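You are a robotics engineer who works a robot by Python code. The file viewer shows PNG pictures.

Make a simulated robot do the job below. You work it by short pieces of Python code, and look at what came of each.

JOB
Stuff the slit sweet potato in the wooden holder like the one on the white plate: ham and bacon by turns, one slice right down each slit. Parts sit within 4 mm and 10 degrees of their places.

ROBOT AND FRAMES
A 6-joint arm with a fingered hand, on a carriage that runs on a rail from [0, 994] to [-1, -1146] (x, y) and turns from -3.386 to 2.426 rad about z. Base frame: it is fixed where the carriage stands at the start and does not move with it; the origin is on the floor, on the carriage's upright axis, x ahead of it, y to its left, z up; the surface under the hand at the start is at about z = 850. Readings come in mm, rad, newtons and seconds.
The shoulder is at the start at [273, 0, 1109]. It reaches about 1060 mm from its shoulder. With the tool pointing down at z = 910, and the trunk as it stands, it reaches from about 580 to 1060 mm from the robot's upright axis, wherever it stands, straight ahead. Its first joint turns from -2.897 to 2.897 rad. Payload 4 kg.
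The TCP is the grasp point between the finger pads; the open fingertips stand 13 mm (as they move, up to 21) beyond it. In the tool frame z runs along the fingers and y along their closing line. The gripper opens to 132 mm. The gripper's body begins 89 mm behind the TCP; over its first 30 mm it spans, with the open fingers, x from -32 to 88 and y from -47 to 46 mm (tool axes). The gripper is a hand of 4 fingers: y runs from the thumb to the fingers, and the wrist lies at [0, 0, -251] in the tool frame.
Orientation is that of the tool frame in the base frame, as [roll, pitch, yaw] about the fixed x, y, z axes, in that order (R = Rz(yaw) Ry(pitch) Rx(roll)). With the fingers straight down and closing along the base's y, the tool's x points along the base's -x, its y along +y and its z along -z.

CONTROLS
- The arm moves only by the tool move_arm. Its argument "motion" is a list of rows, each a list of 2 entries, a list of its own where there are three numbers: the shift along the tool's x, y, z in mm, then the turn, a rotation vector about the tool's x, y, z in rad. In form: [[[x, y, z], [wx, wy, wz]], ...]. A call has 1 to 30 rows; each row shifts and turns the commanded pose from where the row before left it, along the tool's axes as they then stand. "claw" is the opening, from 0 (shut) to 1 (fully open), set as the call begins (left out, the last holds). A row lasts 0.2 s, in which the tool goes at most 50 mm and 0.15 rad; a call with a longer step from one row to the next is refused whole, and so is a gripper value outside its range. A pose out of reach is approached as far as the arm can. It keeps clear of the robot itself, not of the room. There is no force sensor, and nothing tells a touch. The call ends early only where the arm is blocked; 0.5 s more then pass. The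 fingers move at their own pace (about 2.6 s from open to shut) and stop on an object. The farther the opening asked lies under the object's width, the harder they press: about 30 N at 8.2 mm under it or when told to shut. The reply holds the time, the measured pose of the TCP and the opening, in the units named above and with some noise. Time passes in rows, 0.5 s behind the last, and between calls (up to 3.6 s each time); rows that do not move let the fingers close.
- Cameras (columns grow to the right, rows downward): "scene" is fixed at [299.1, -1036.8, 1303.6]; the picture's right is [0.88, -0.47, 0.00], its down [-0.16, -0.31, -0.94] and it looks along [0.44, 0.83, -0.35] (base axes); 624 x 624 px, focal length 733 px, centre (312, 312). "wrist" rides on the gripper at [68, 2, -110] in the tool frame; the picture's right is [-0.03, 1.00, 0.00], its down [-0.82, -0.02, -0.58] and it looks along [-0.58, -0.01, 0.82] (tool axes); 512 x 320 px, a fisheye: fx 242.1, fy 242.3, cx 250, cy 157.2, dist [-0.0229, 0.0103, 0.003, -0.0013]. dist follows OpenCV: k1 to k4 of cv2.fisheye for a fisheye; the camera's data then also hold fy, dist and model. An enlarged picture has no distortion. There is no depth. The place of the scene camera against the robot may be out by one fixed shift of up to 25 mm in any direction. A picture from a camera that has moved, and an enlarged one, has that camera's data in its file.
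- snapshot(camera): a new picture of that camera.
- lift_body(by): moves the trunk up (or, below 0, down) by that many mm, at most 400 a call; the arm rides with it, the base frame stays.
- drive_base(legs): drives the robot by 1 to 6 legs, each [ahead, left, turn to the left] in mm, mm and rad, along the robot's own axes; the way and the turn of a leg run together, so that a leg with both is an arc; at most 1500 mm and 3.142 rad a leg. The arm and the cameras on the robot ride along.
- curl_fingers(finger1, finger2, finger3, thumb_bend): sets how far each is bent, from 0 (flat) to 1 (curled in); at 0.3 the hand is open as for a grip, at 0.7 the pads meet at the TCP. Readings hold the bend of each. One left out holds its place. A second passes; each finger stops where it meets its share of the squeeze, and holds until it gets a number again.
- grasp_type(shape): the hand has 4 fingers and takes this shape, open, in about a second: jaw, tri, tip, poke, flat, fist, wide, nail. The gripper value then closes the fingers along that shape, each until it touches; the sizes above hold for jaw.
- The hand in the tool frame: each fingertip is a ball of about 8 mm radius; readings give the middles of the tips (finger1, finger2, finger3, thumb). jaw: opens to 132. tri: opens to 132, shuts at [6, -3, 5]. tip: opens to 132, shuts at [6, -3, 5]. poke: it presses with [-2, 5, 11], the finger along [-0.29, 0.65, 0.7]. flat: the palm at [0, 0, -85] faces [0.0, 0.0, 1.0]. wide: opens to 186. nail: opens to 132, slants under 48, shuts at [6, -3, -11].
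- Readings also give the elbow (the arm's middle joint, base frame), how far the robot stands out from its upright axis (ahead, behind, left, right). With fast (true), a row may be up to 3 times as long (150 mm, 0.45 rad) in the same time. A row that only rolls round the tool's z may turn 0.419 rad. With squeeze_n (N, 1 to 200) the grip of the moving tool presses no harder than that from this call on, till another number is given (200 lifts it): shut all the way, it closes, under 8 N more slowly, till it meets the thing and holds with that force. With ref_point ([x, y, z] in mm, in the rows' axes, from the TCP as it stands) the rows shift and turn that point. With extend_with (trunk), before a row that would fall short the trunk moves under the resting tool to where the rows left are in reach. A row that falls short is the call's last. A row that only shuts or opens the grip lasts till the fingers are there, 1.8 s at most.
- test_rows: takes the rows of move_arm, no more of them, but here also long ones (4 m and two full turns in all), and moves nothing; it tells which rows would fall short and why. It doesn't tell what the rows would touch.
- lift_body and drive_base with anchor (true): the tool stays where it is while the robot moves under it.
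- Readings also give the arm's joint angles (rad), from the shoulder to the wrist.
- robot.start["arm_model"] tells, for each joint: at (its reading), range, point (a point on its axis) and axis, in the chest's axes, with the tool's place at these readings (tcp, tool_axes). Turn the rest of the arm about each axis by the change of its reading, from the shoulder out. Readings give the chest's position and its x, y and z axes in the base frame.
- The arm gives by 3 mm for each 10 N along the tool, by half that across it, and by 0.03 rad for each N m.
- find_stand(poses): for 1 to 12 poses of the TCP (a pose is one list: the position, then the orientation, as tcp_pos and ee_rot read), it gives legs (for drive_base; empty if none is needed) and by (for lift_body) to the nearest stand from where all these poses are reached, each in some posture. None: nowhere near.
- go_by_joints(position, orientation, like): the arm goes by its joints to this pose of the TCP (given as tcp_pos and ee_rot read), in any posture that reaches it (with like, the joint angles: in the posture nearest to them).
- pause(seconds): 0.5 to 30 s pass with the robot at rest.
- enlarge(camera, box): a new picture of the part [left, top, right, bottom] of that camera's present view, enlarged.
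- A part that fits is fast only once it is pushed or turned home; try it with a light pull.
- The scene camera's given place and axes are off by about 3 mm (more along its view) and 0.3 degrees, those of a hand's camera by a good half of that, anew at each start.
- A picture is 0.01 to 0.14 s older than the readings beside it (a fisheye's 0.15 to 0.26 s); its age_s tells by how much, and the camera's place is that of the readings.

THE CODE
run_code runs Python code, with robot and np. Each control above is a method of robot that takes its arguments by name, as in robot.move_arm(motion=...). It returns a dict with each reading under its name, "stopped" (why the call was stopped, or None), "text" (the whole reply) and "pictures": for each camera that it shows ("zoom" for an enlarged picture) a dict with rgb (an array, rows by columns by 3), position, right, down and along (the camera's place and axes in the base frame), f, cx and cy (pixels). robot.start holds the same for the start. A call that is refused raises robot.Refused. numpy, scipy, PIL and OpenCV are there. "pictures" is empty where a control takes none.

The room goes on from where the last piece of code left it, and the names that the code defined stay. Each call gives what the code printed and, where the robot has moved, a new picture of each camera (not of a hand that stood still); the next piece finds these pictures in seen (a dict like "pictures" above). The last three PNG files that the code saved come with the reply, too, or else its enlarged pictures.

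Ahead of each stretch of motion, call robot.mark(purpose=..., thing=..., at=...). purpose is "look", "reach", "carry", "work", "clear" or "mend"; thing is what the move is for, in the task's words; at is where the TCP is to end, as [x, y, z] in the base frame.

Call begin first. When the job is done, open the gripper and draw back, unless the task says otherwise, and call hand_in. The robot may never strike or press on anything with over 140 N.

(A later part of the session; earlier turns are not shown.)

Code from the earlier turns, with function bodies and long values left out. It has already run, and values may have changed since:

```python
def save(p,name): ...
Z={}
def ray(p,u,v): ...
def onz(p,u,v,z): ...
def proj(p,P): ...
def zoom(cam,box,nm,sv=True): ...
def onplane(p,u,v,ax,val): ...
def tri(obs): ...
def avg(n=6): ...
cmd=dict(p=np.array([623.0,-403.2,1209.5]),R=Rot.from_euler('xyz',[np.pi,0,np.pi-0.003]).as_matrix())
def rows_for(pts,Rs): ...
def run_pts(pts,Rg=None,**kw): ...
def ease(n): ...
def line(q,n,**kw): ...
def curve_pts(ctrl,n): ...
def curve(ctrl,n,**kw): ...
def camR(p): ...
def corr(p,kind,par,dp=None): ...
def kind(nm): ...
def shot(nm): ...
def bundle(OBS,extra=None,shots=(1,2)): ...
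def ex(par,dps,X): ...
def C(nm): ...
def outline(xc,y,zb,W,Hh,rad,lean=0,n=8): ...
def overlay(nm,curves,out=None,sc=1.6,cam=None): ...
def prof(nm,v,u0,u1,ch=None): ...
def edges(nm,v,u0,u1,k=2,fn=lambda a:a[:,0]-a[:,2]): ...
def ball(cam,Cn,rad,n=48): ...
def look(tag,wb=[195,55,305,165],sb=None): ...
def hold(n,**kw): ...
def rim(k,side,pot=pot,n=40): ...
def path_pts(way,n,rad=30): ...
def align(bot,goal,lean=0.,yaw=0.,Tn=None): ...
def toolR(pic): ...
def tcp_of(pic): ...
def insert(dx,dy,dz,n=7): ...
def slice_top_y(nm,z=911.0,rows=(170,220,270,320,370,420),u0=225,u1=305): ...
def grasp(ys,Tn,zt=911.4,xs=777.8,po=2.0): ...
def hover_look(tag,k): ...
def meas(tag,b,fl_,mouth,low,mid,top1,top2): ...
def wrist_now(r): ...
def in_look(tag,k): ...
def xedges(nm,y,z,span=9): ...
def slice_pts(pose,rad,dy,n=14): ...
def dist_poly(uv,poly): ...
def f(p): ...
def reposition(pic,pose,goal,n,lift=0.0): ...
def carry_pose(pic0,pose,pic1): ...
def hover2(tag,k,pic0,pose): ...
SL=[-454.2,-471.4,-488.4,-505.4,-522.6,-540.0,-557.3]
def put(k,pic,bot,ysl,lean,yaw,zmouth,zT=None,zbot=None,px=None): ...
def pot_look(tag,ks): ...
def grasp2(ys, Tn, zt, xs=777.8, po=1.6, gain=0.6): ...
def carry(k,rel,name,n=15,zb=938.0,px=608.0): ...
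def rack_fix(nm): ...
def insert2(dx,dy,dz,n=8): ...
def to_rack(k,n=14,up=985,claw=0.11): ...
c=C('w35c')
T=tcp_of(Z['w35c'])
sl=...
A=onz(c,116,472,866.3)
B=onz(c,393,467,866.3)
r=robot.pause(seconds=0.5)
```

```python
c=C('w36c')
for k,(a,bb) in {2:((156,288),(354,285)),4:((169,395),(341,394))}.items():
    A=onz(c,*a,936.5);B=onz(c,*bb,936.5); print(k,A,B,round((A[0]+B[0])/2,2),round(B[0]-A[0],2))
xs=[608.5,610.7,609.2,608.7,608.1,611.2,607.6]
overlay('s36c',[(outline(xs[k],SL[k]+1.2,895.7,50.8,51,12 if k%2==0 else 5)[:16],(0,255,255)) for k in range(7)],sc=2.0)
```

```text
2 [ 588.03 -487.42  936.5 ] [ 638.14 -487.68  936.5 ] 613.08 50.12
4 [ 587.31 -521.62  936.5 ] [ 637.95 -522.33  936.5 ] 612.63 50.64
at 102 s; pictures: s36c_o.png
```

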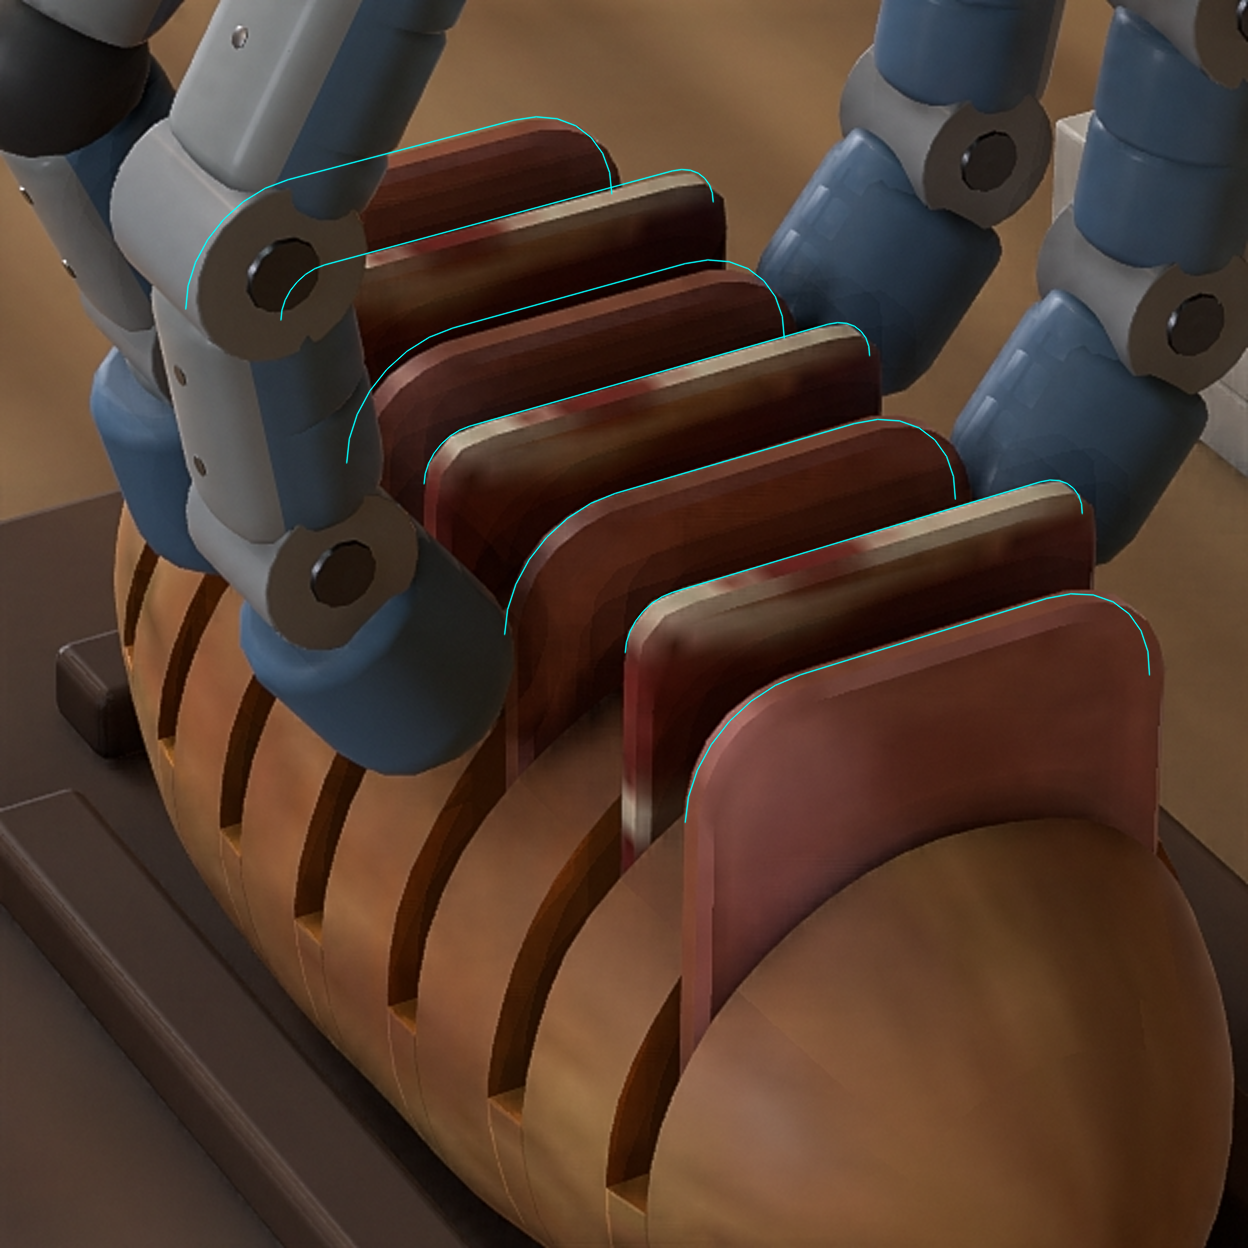

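```python
robot.mark(purpose='mend',thing='bacon slice in the sixth slit, off centre',at=[610.6,-521.5,939])
def step_pinch(dy,dx=0.0,n=3):
    p0=cmd['p'].copy()
    r=run_pts([p0]+[p0+np.array([dx,dy,0])*s_ for s_ in ease(n)],claw=0.5)
    return r
r=step_pinch(-17.6,-0.2)
robot.pause(seconds=0.5)
zoom('wrist',[150,10,355,215],'w37c'); c=C('w37c'); print(tcp_of(Z['w37c']),r['fingertips'])
```

```text
t 103.8 cmd [ 611.4 -523.1  940. ] tcp [610.5, -521.0, 939.2] rot err mrad [   -0.47     0.46 -1568.59] w 65.4 stopped None
[ 609.72 -521.91  937.36] [[18.4, 41.2, 5.1], [-18.2, 41.1, 5.3], [-18.3, -41.1, 5.5], [18.8, -40.9, 5.2]]
at 104 s; pictures: scene, wrist, w37c.png
```

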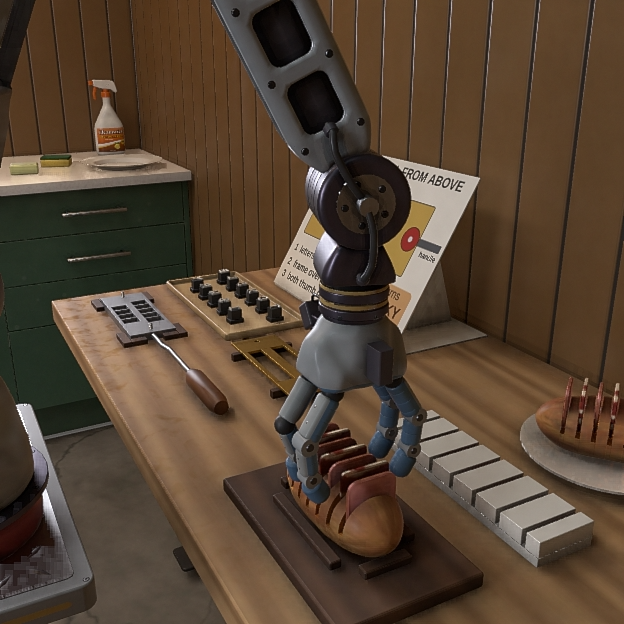

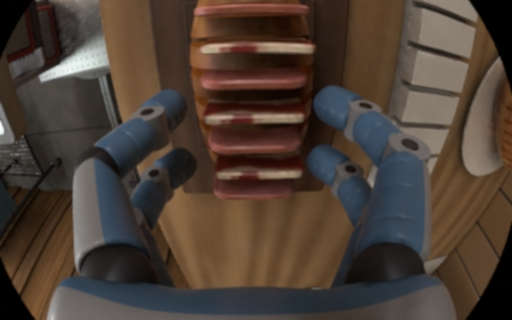

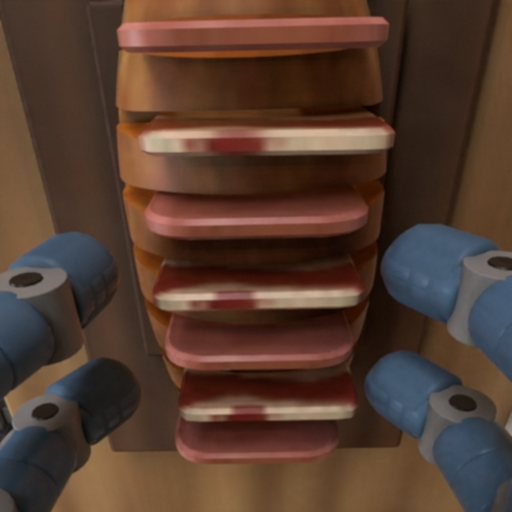

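```python
T=tcp_of(Z['w37c'])
sl={0:((118,36),(389,28)),1:((138,141),(394,137)),2:((146,215),(368,212)),3:((153,297),(364,293)),4:((166,345),(354,342)),5:((179,411),(357,407)),6:((175,438),(338,436))}
for k,(a,bb) in sl.items():
    z=936.5 if k%2==0 else 942.5
    A=onz(c,*a,z);B=onz(c,*bb,z); print(k,A,B,round((A[0]+B[0])/2,2),round(B[0]-A[0],2))
tp=[onz(c,*uv,T[2]-5) for uv in [(119,275),(382,267),(140,393),(366,385)]]; print(tp,(tp[0][0]+tp[1][0])/2,(tp[2][0]+tp[3][0])/2)
for a,bb in [((117,124),(388,118)),((124,185),(383,180)),((133,245),(378,243)),((144,300),(370,298))]:
    A=onz(c,*a,897);B=onz(c,*bb,897); print('potato',A,B,round((A[0]+B[0])/2,2))
```

```text
0 [ 586.79 -453.37  936.5 ] [ 637.57 -453.22  936.5 ] 612.18 50.78
1 [ 589.06 -470.42  942.5 ] [ 639.72 -470.76  942.5 ] 614.39 50.65
2 [ 587.25 -486.74  936.5 ] [ 637.79 -487.12  936.5 ] 612.52 50.54
3 [ 587.43 -504.35  942.5 ] [ 637.74 -504.36  942.5 ] 612.59 50.31
4 [ 587.64 -521.5   936.5 ] [ 638.25 -521.6   936.5 ] 612.94 50.6
5 [ 589.97 -539.61  942.5 ] [ 639.87 -539.19  942.5 ] 614.92 49.9
6 [ 586.38 -555.29  936.5 ] [ 636.87 -555.49  936.5 ] 611.63 50.5
[array([ 577.29, -502.93,  932.36]), array([ 643.98, -502.17,  932.36]), array([ 576.93, -540.7 ,  932.36]), array([ 644.37, -539.11,  932.36])] 610.6344139203057 610.6494412152101
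potato [ 574.2  -473.27  897.  ] [ 649.57 -473.37  897.  ] 611.88
potato [ 573.38 -489.53  897.  ] [ 650.47 -489.73  897.  ] 611.93
potato [ 573.13 -507.93  897.  ] [ 651.56 -508.91  897.  ] 612.34
potato [ 573.81 -527.38  897.  ] [ 651.41 -528.24  897.  ] 612.61
at 104 s; pictures: none, as the robot has not moved
```

```python
r=hold(1,claw=0.403)
robot.mark(purpose='mend',thing='bacon slice in the second slit, off centre',at=[610.6,-487,939])
r=step_pinch(34.3,0.2,n=4)
robot.pause(seconds=0.5)
zoom('wrist',[150,25,355,230],'w38c'); c=C('w38c'); print(tcp_of(Z['w38c']),r['fingertips'])
```

```text
t 105.5 tcp [610.3, -521.1, 939.1] w 53.6 tips [[18.7, 33.5, 4.9], [-18.6, 34.9, 4.8], [-18.8, -34.1, 4.5], [18.7, -34.9, 5.3]] None
t 107.4 cmd [ 611.6 -488.8  940. ] tcp [610.2, -488.0, 938.0] rot err mrad [   -0.47     0.46 -1568.59] w 64.6 stopped None
[ 610.94 -487.25  937.29] [[18.0, 40.1, 4.9], [-18.3, 39.5, 4.8], [-17.9, -41.0, 4.6], [18.5, -39.8, 4.4]]
at 108 s; pictures: scene, wrist, w38c.png
```

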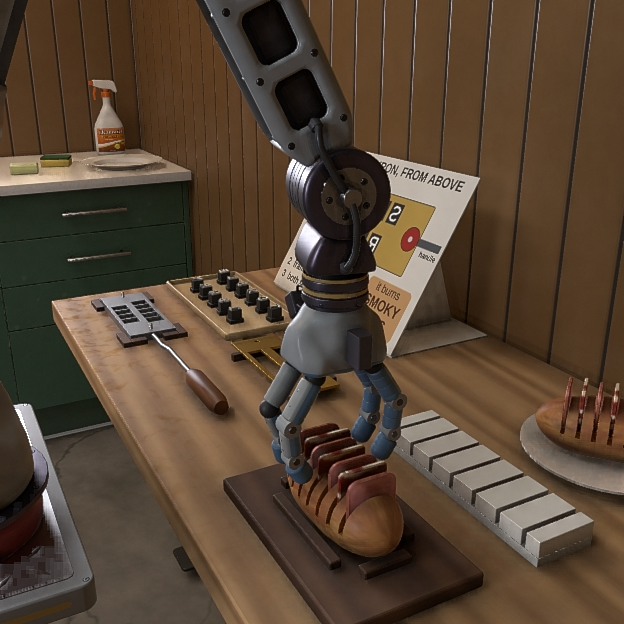

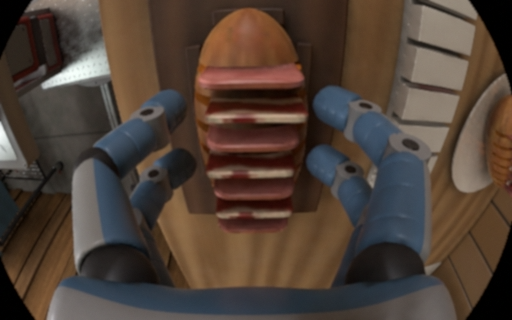

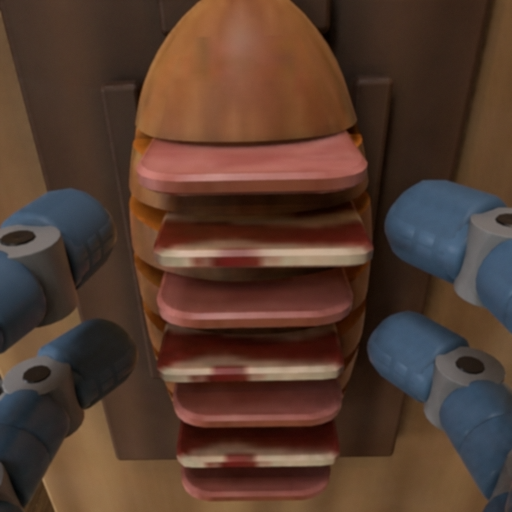

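```python
T=tcp_of(Z['w38c'])
sl={0:((138,172),(367,168)),1:((153,253),(372,249)),2:((157,301),(353,297)),3:((158,368),(344,364)),4:((173,404),(342,402)),5:((177,455),(339,453)),6:((182,482),(329,479))}
for k,(a,bb) in sl.items():
    z=936.5 if k%2==0 else 942.5
    A=onz(c,*a,z);B=onz(c,*bb,z); print(k,A,B,round((A[0]+B[0])/2,2),round(B[0]-A[0],2))
tp=[onz(c,*uv,T[2]-5) for uv in [(116,232),(385,224),(136,355),(368,346)]]; print(tp,(tp[0][0]+tp[1][0])/2,(tp[2][0]+tp[3][0])/2)
for a,bb in [((136,126),(357,119)),((131,198),(368,192)),((135,260),(370,258)),((144,310),(364,308))]:
    A=onz(c,*a,897);B=onz(c,*bb,897); print('potato',A,B,round((A[0]+B[0])/2,2))
A=onz(c,101,86,874);B=onz(c,391,78,874); print('rails',(A+B)/2)
```

```text
0 [ 587.43 -452.37  936.5 ] [ 637.88 -452.54  936.5 ] 612.65 50.45
1 [ 589.48 -469.09  942.5 ] [ 639.79 -469.14  942.5 ] 614.64 50.32
2 [ 587.41 -485.57  936.5 ] [ 638.11 -485.43  936.5 ] 612.76 50.7
3 [ 586.37 -502.98  942.5 ] [ 636.41 -502.66  942.5 ] 611.39 50.04
4 [ 587.65 -521.74  936.5 ] [ 638.49 -522.01  936.5 ] 613.07 50.84
5 [ 587.92 -537.56  942.5 ] [ 638.03 -537.73  942.5 ] 612.97 50.11
6 [ 586.82 -557.99  936.5 ] [ 637.18 -557.5   936.5 ] 612.0 50.36
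[array([ 578.89, -468.14,  932.29]), array([ 644.81, -467.43,  932.29]), array([ 578.06, -506.19,  932.29]), array([ 645.03, -504.36,  932.29])] 611.8488703311075 611.544457404887
potato [ 579.9  -451.33  897.  ] [ 642.51 -450.76  897.  ] 611.21
potato [ 575.2  -472.16  897.  ] [ 648.09 -471.8   897.  ] 611.64
potato [ 573.22 -493.25  897.  ] [ 651.39 -494.15  897.  ] 612.3
potato [ 573.43 -512.9   897.  ] [ 651.61 -513.71  897.  ] 612.52
rails [ 611.09 -444.06  874.  ]
at 108 s; pictures: none, as the robot has not moved
```

```python
r=hold(1,claw=0.395)
robot.pause(seconds=0.5)
zoom('wrist',[150,25,355,230],'w39c'); c=C('w39c'); zoom('scene',[275,410,405,540],'s39c')
```

```text
t 109.0 tcp [610.2, -488.2, 938.1] w 51.5 tips [[18.5, 34.1, 5.2], [-17.4, 33.8, 5.1], [-17.2, -34.4, 5.0], [19.1, -34.3, 5.1]] None
at 110 s; pictures: scene, wrist, w39c.png, s39c.png
```

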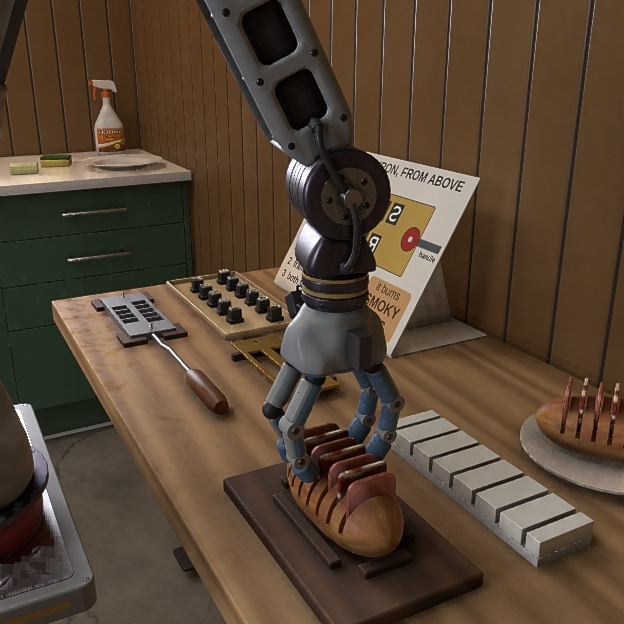

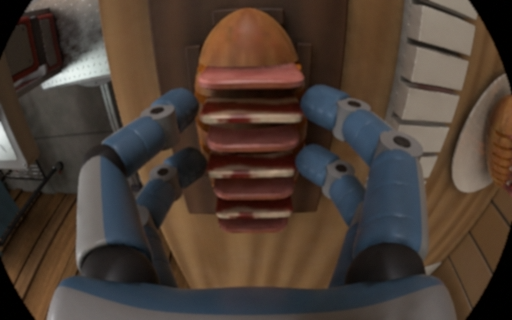

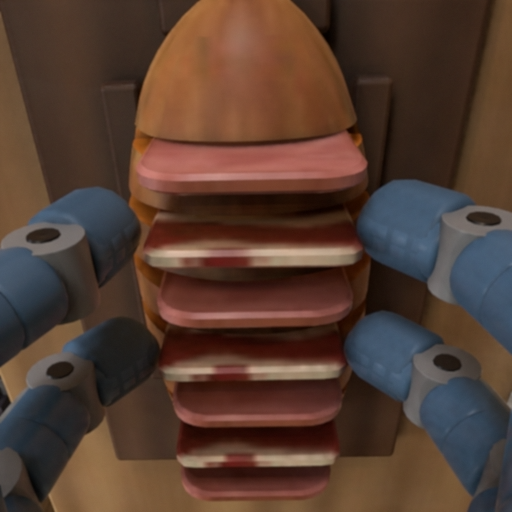

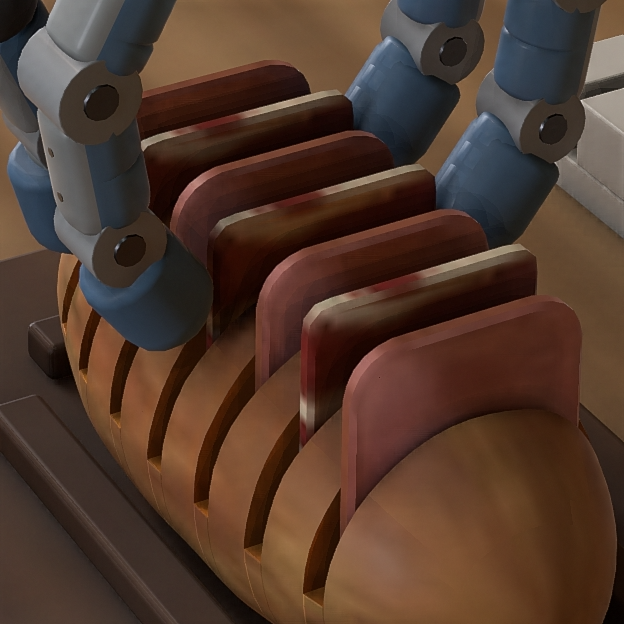

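```python
robot.mark(purpose='clear',thing='stuffed sweet potato',at=[612,-488,1090])
p0=cmd['p'].copy(); dz=[0.4,2,7,18,36,60,86,111,131,144,150]
r=run_pts([p0+np.array([0,0,z]) for z in dz],claw=1.0,squeeze_n=200)
r=robot.pause(seconds=0.6); print(r['text'])
zoom('wrist',[205,0,300,110],'w40c'); zoom('scene',[275,410,405,540],'s40c')
xs=[608.5]*7
Z['s40o']=Z['s40c']
overlay('s40o',[(outline(xs[k],SL[k]+1.2,895.7,50.8,51,12 if k%2==0 else 5)[:16],(0,255,255)) for k in range(7)],sc=2.0)
for k in range(7): print(k,xedges('s40c',SL[k],np.arange(927,933,1.0),4)[0])
```

```text
t 113.6 cmd [ 611.6 -488.8 1090. ] tcp [611.0, -487.8, 1091.0] rot err mrad [   -0.47     0.46 -1568.59] w 131.7 stopped None
time: 114.2
tcp_pos: [611.1, -487.8, 1090.7]
ee_rot: [-3.141, 0.0, 1.573]
gripper_width: 131.7
shape: jaw
bend: [0.3, 0.3, 0.3, 0.3]
fingertips: [[17.5, 73.9, 5.5], [-18.6, 74.0, 4.1], [-17.7, -73.6, 5.2], [19.3, -74.2, 4.7]]
joint angles: [0.244, -0.037, 0.0, 2.25, 0.0, 0.929, -0.251]
elbow: [292.7, -408.5, 1533.1]
trunk travel left (down, up): [-425.0, 203.0]
robot x, y, heading: [-2.6, -401.7, -0.003]
stands out: [695.0, 300.0, 1626.0, 975.0]
chest position: [272.2, -402.1, 1109.6]
chest axes: [[1.0, -0.0032, 0.0], [0.0032, 1.0, 0.0], [0.0, 0.0, 1.0]]
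0 [(582.8, 7.0), (584.2, 7.4), (585.8, 4.9)]
1 [(582.8, 8.0), (583.2, 3.9), (583.9, 7.5), (585.8, 5.1)]
2 [(583.0, 2.5), (584.1, 6.9), (585.9, 7.4)]
3 [(582.2, 9.9), (583.5, 8.2), (585.1, 6.3)]
4 [(583.5, 3.6), (584.8, 8.3), (586.6, 5.8)]
5 [(583.4, 5.9), (584.8, 9.5), (586.4, 7.0)]
6 [(582.1, 8.4), (583.6, 3.3), (585.3, 7.3)]
at 114 s; pictures: scene, wrist, w40c.png, s40c.png, s40o_o.png
```

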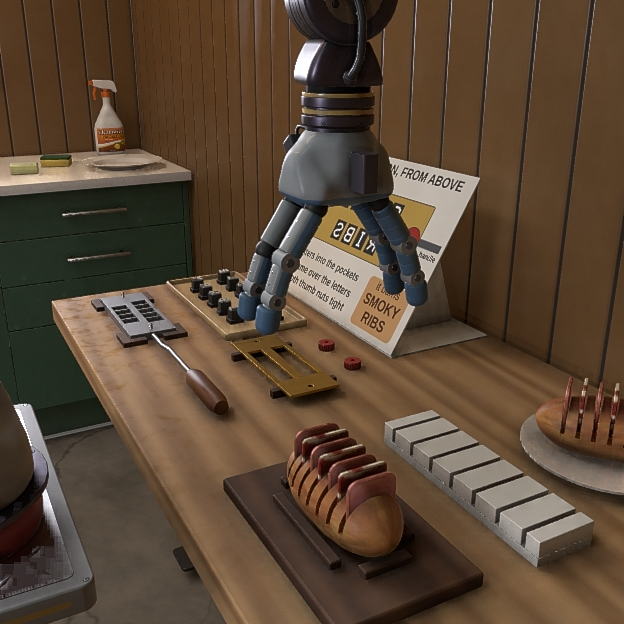

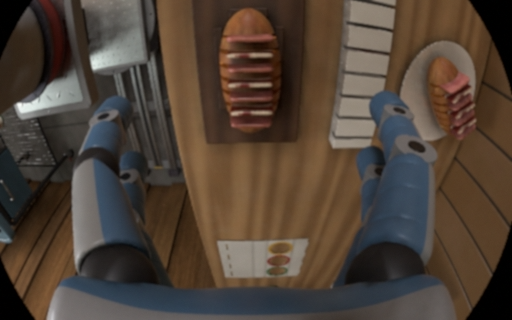

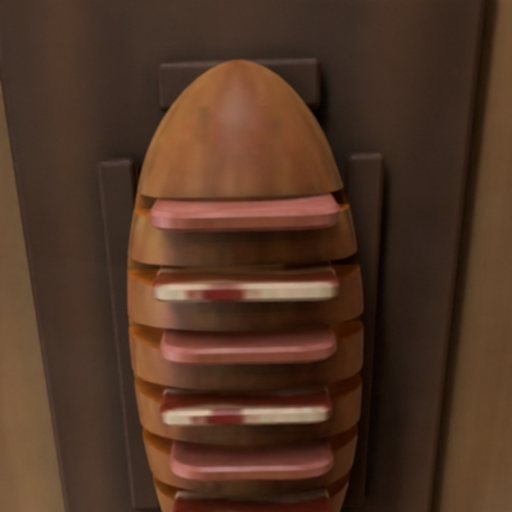

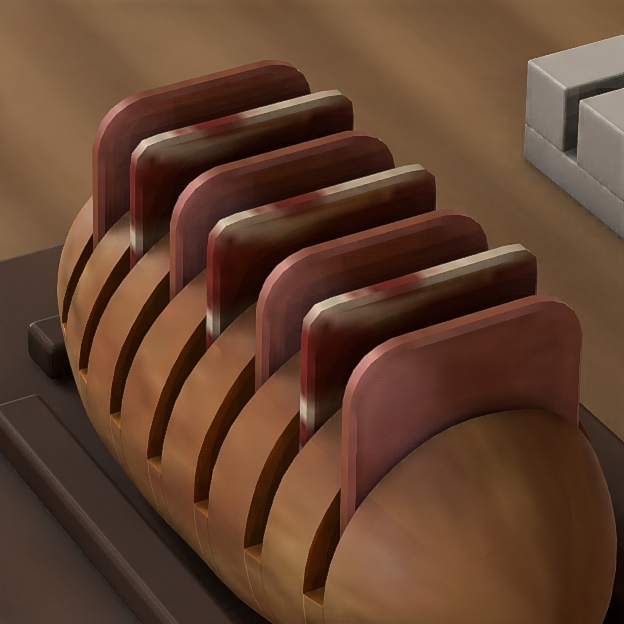

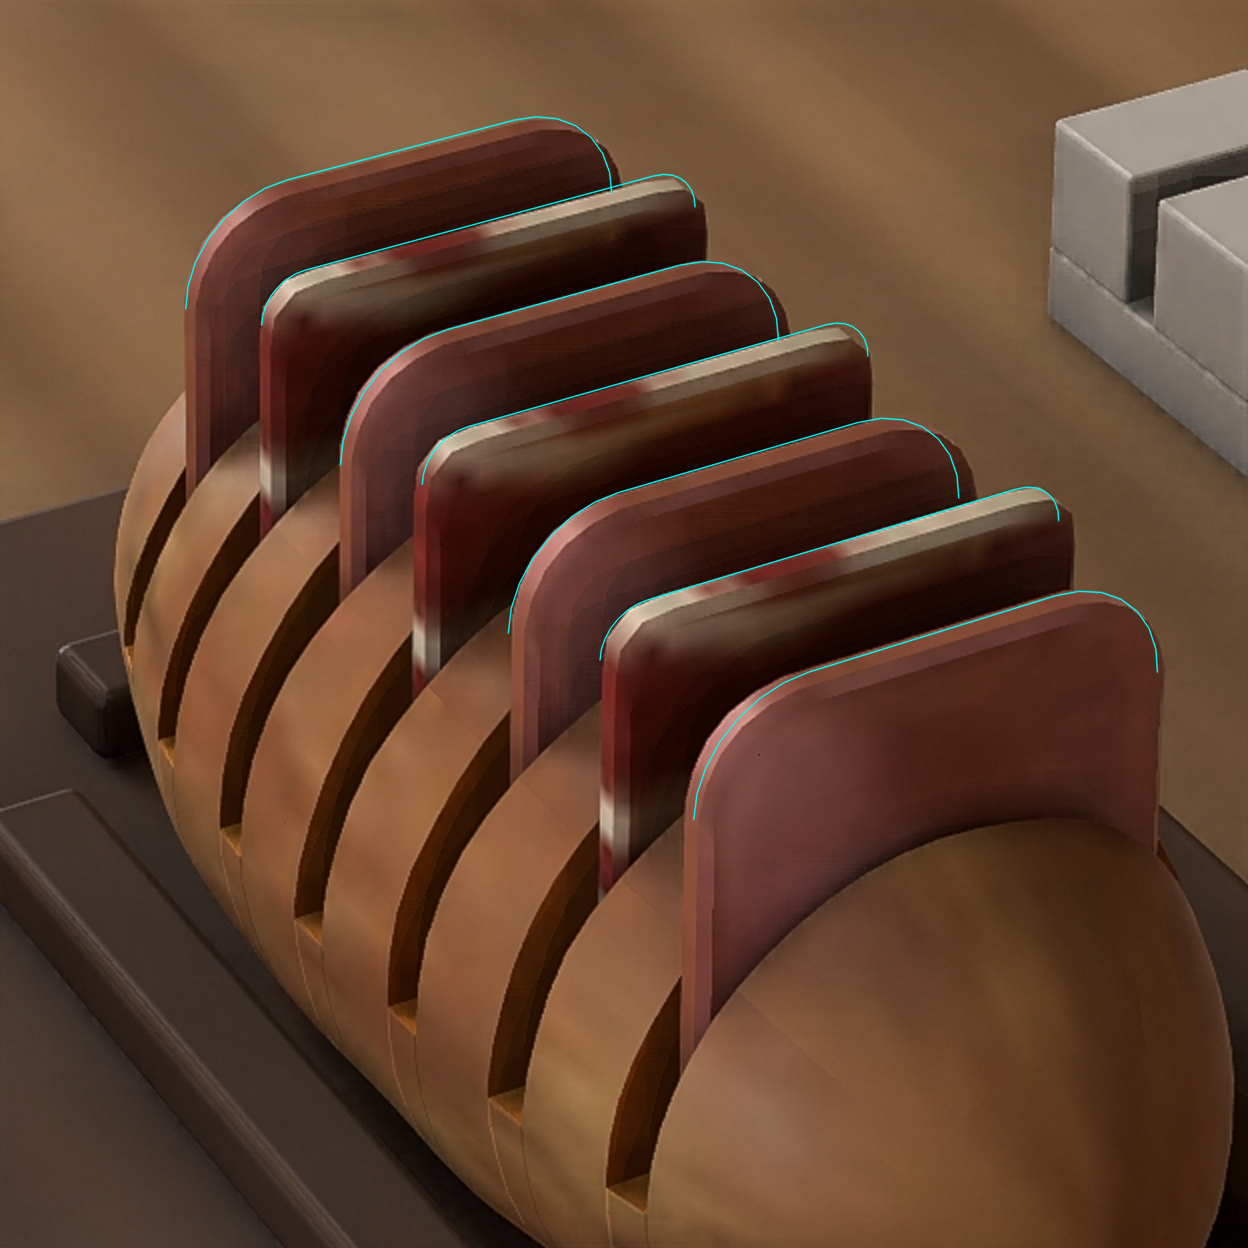

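Request:
hand_in()

```text
Handed in.
```

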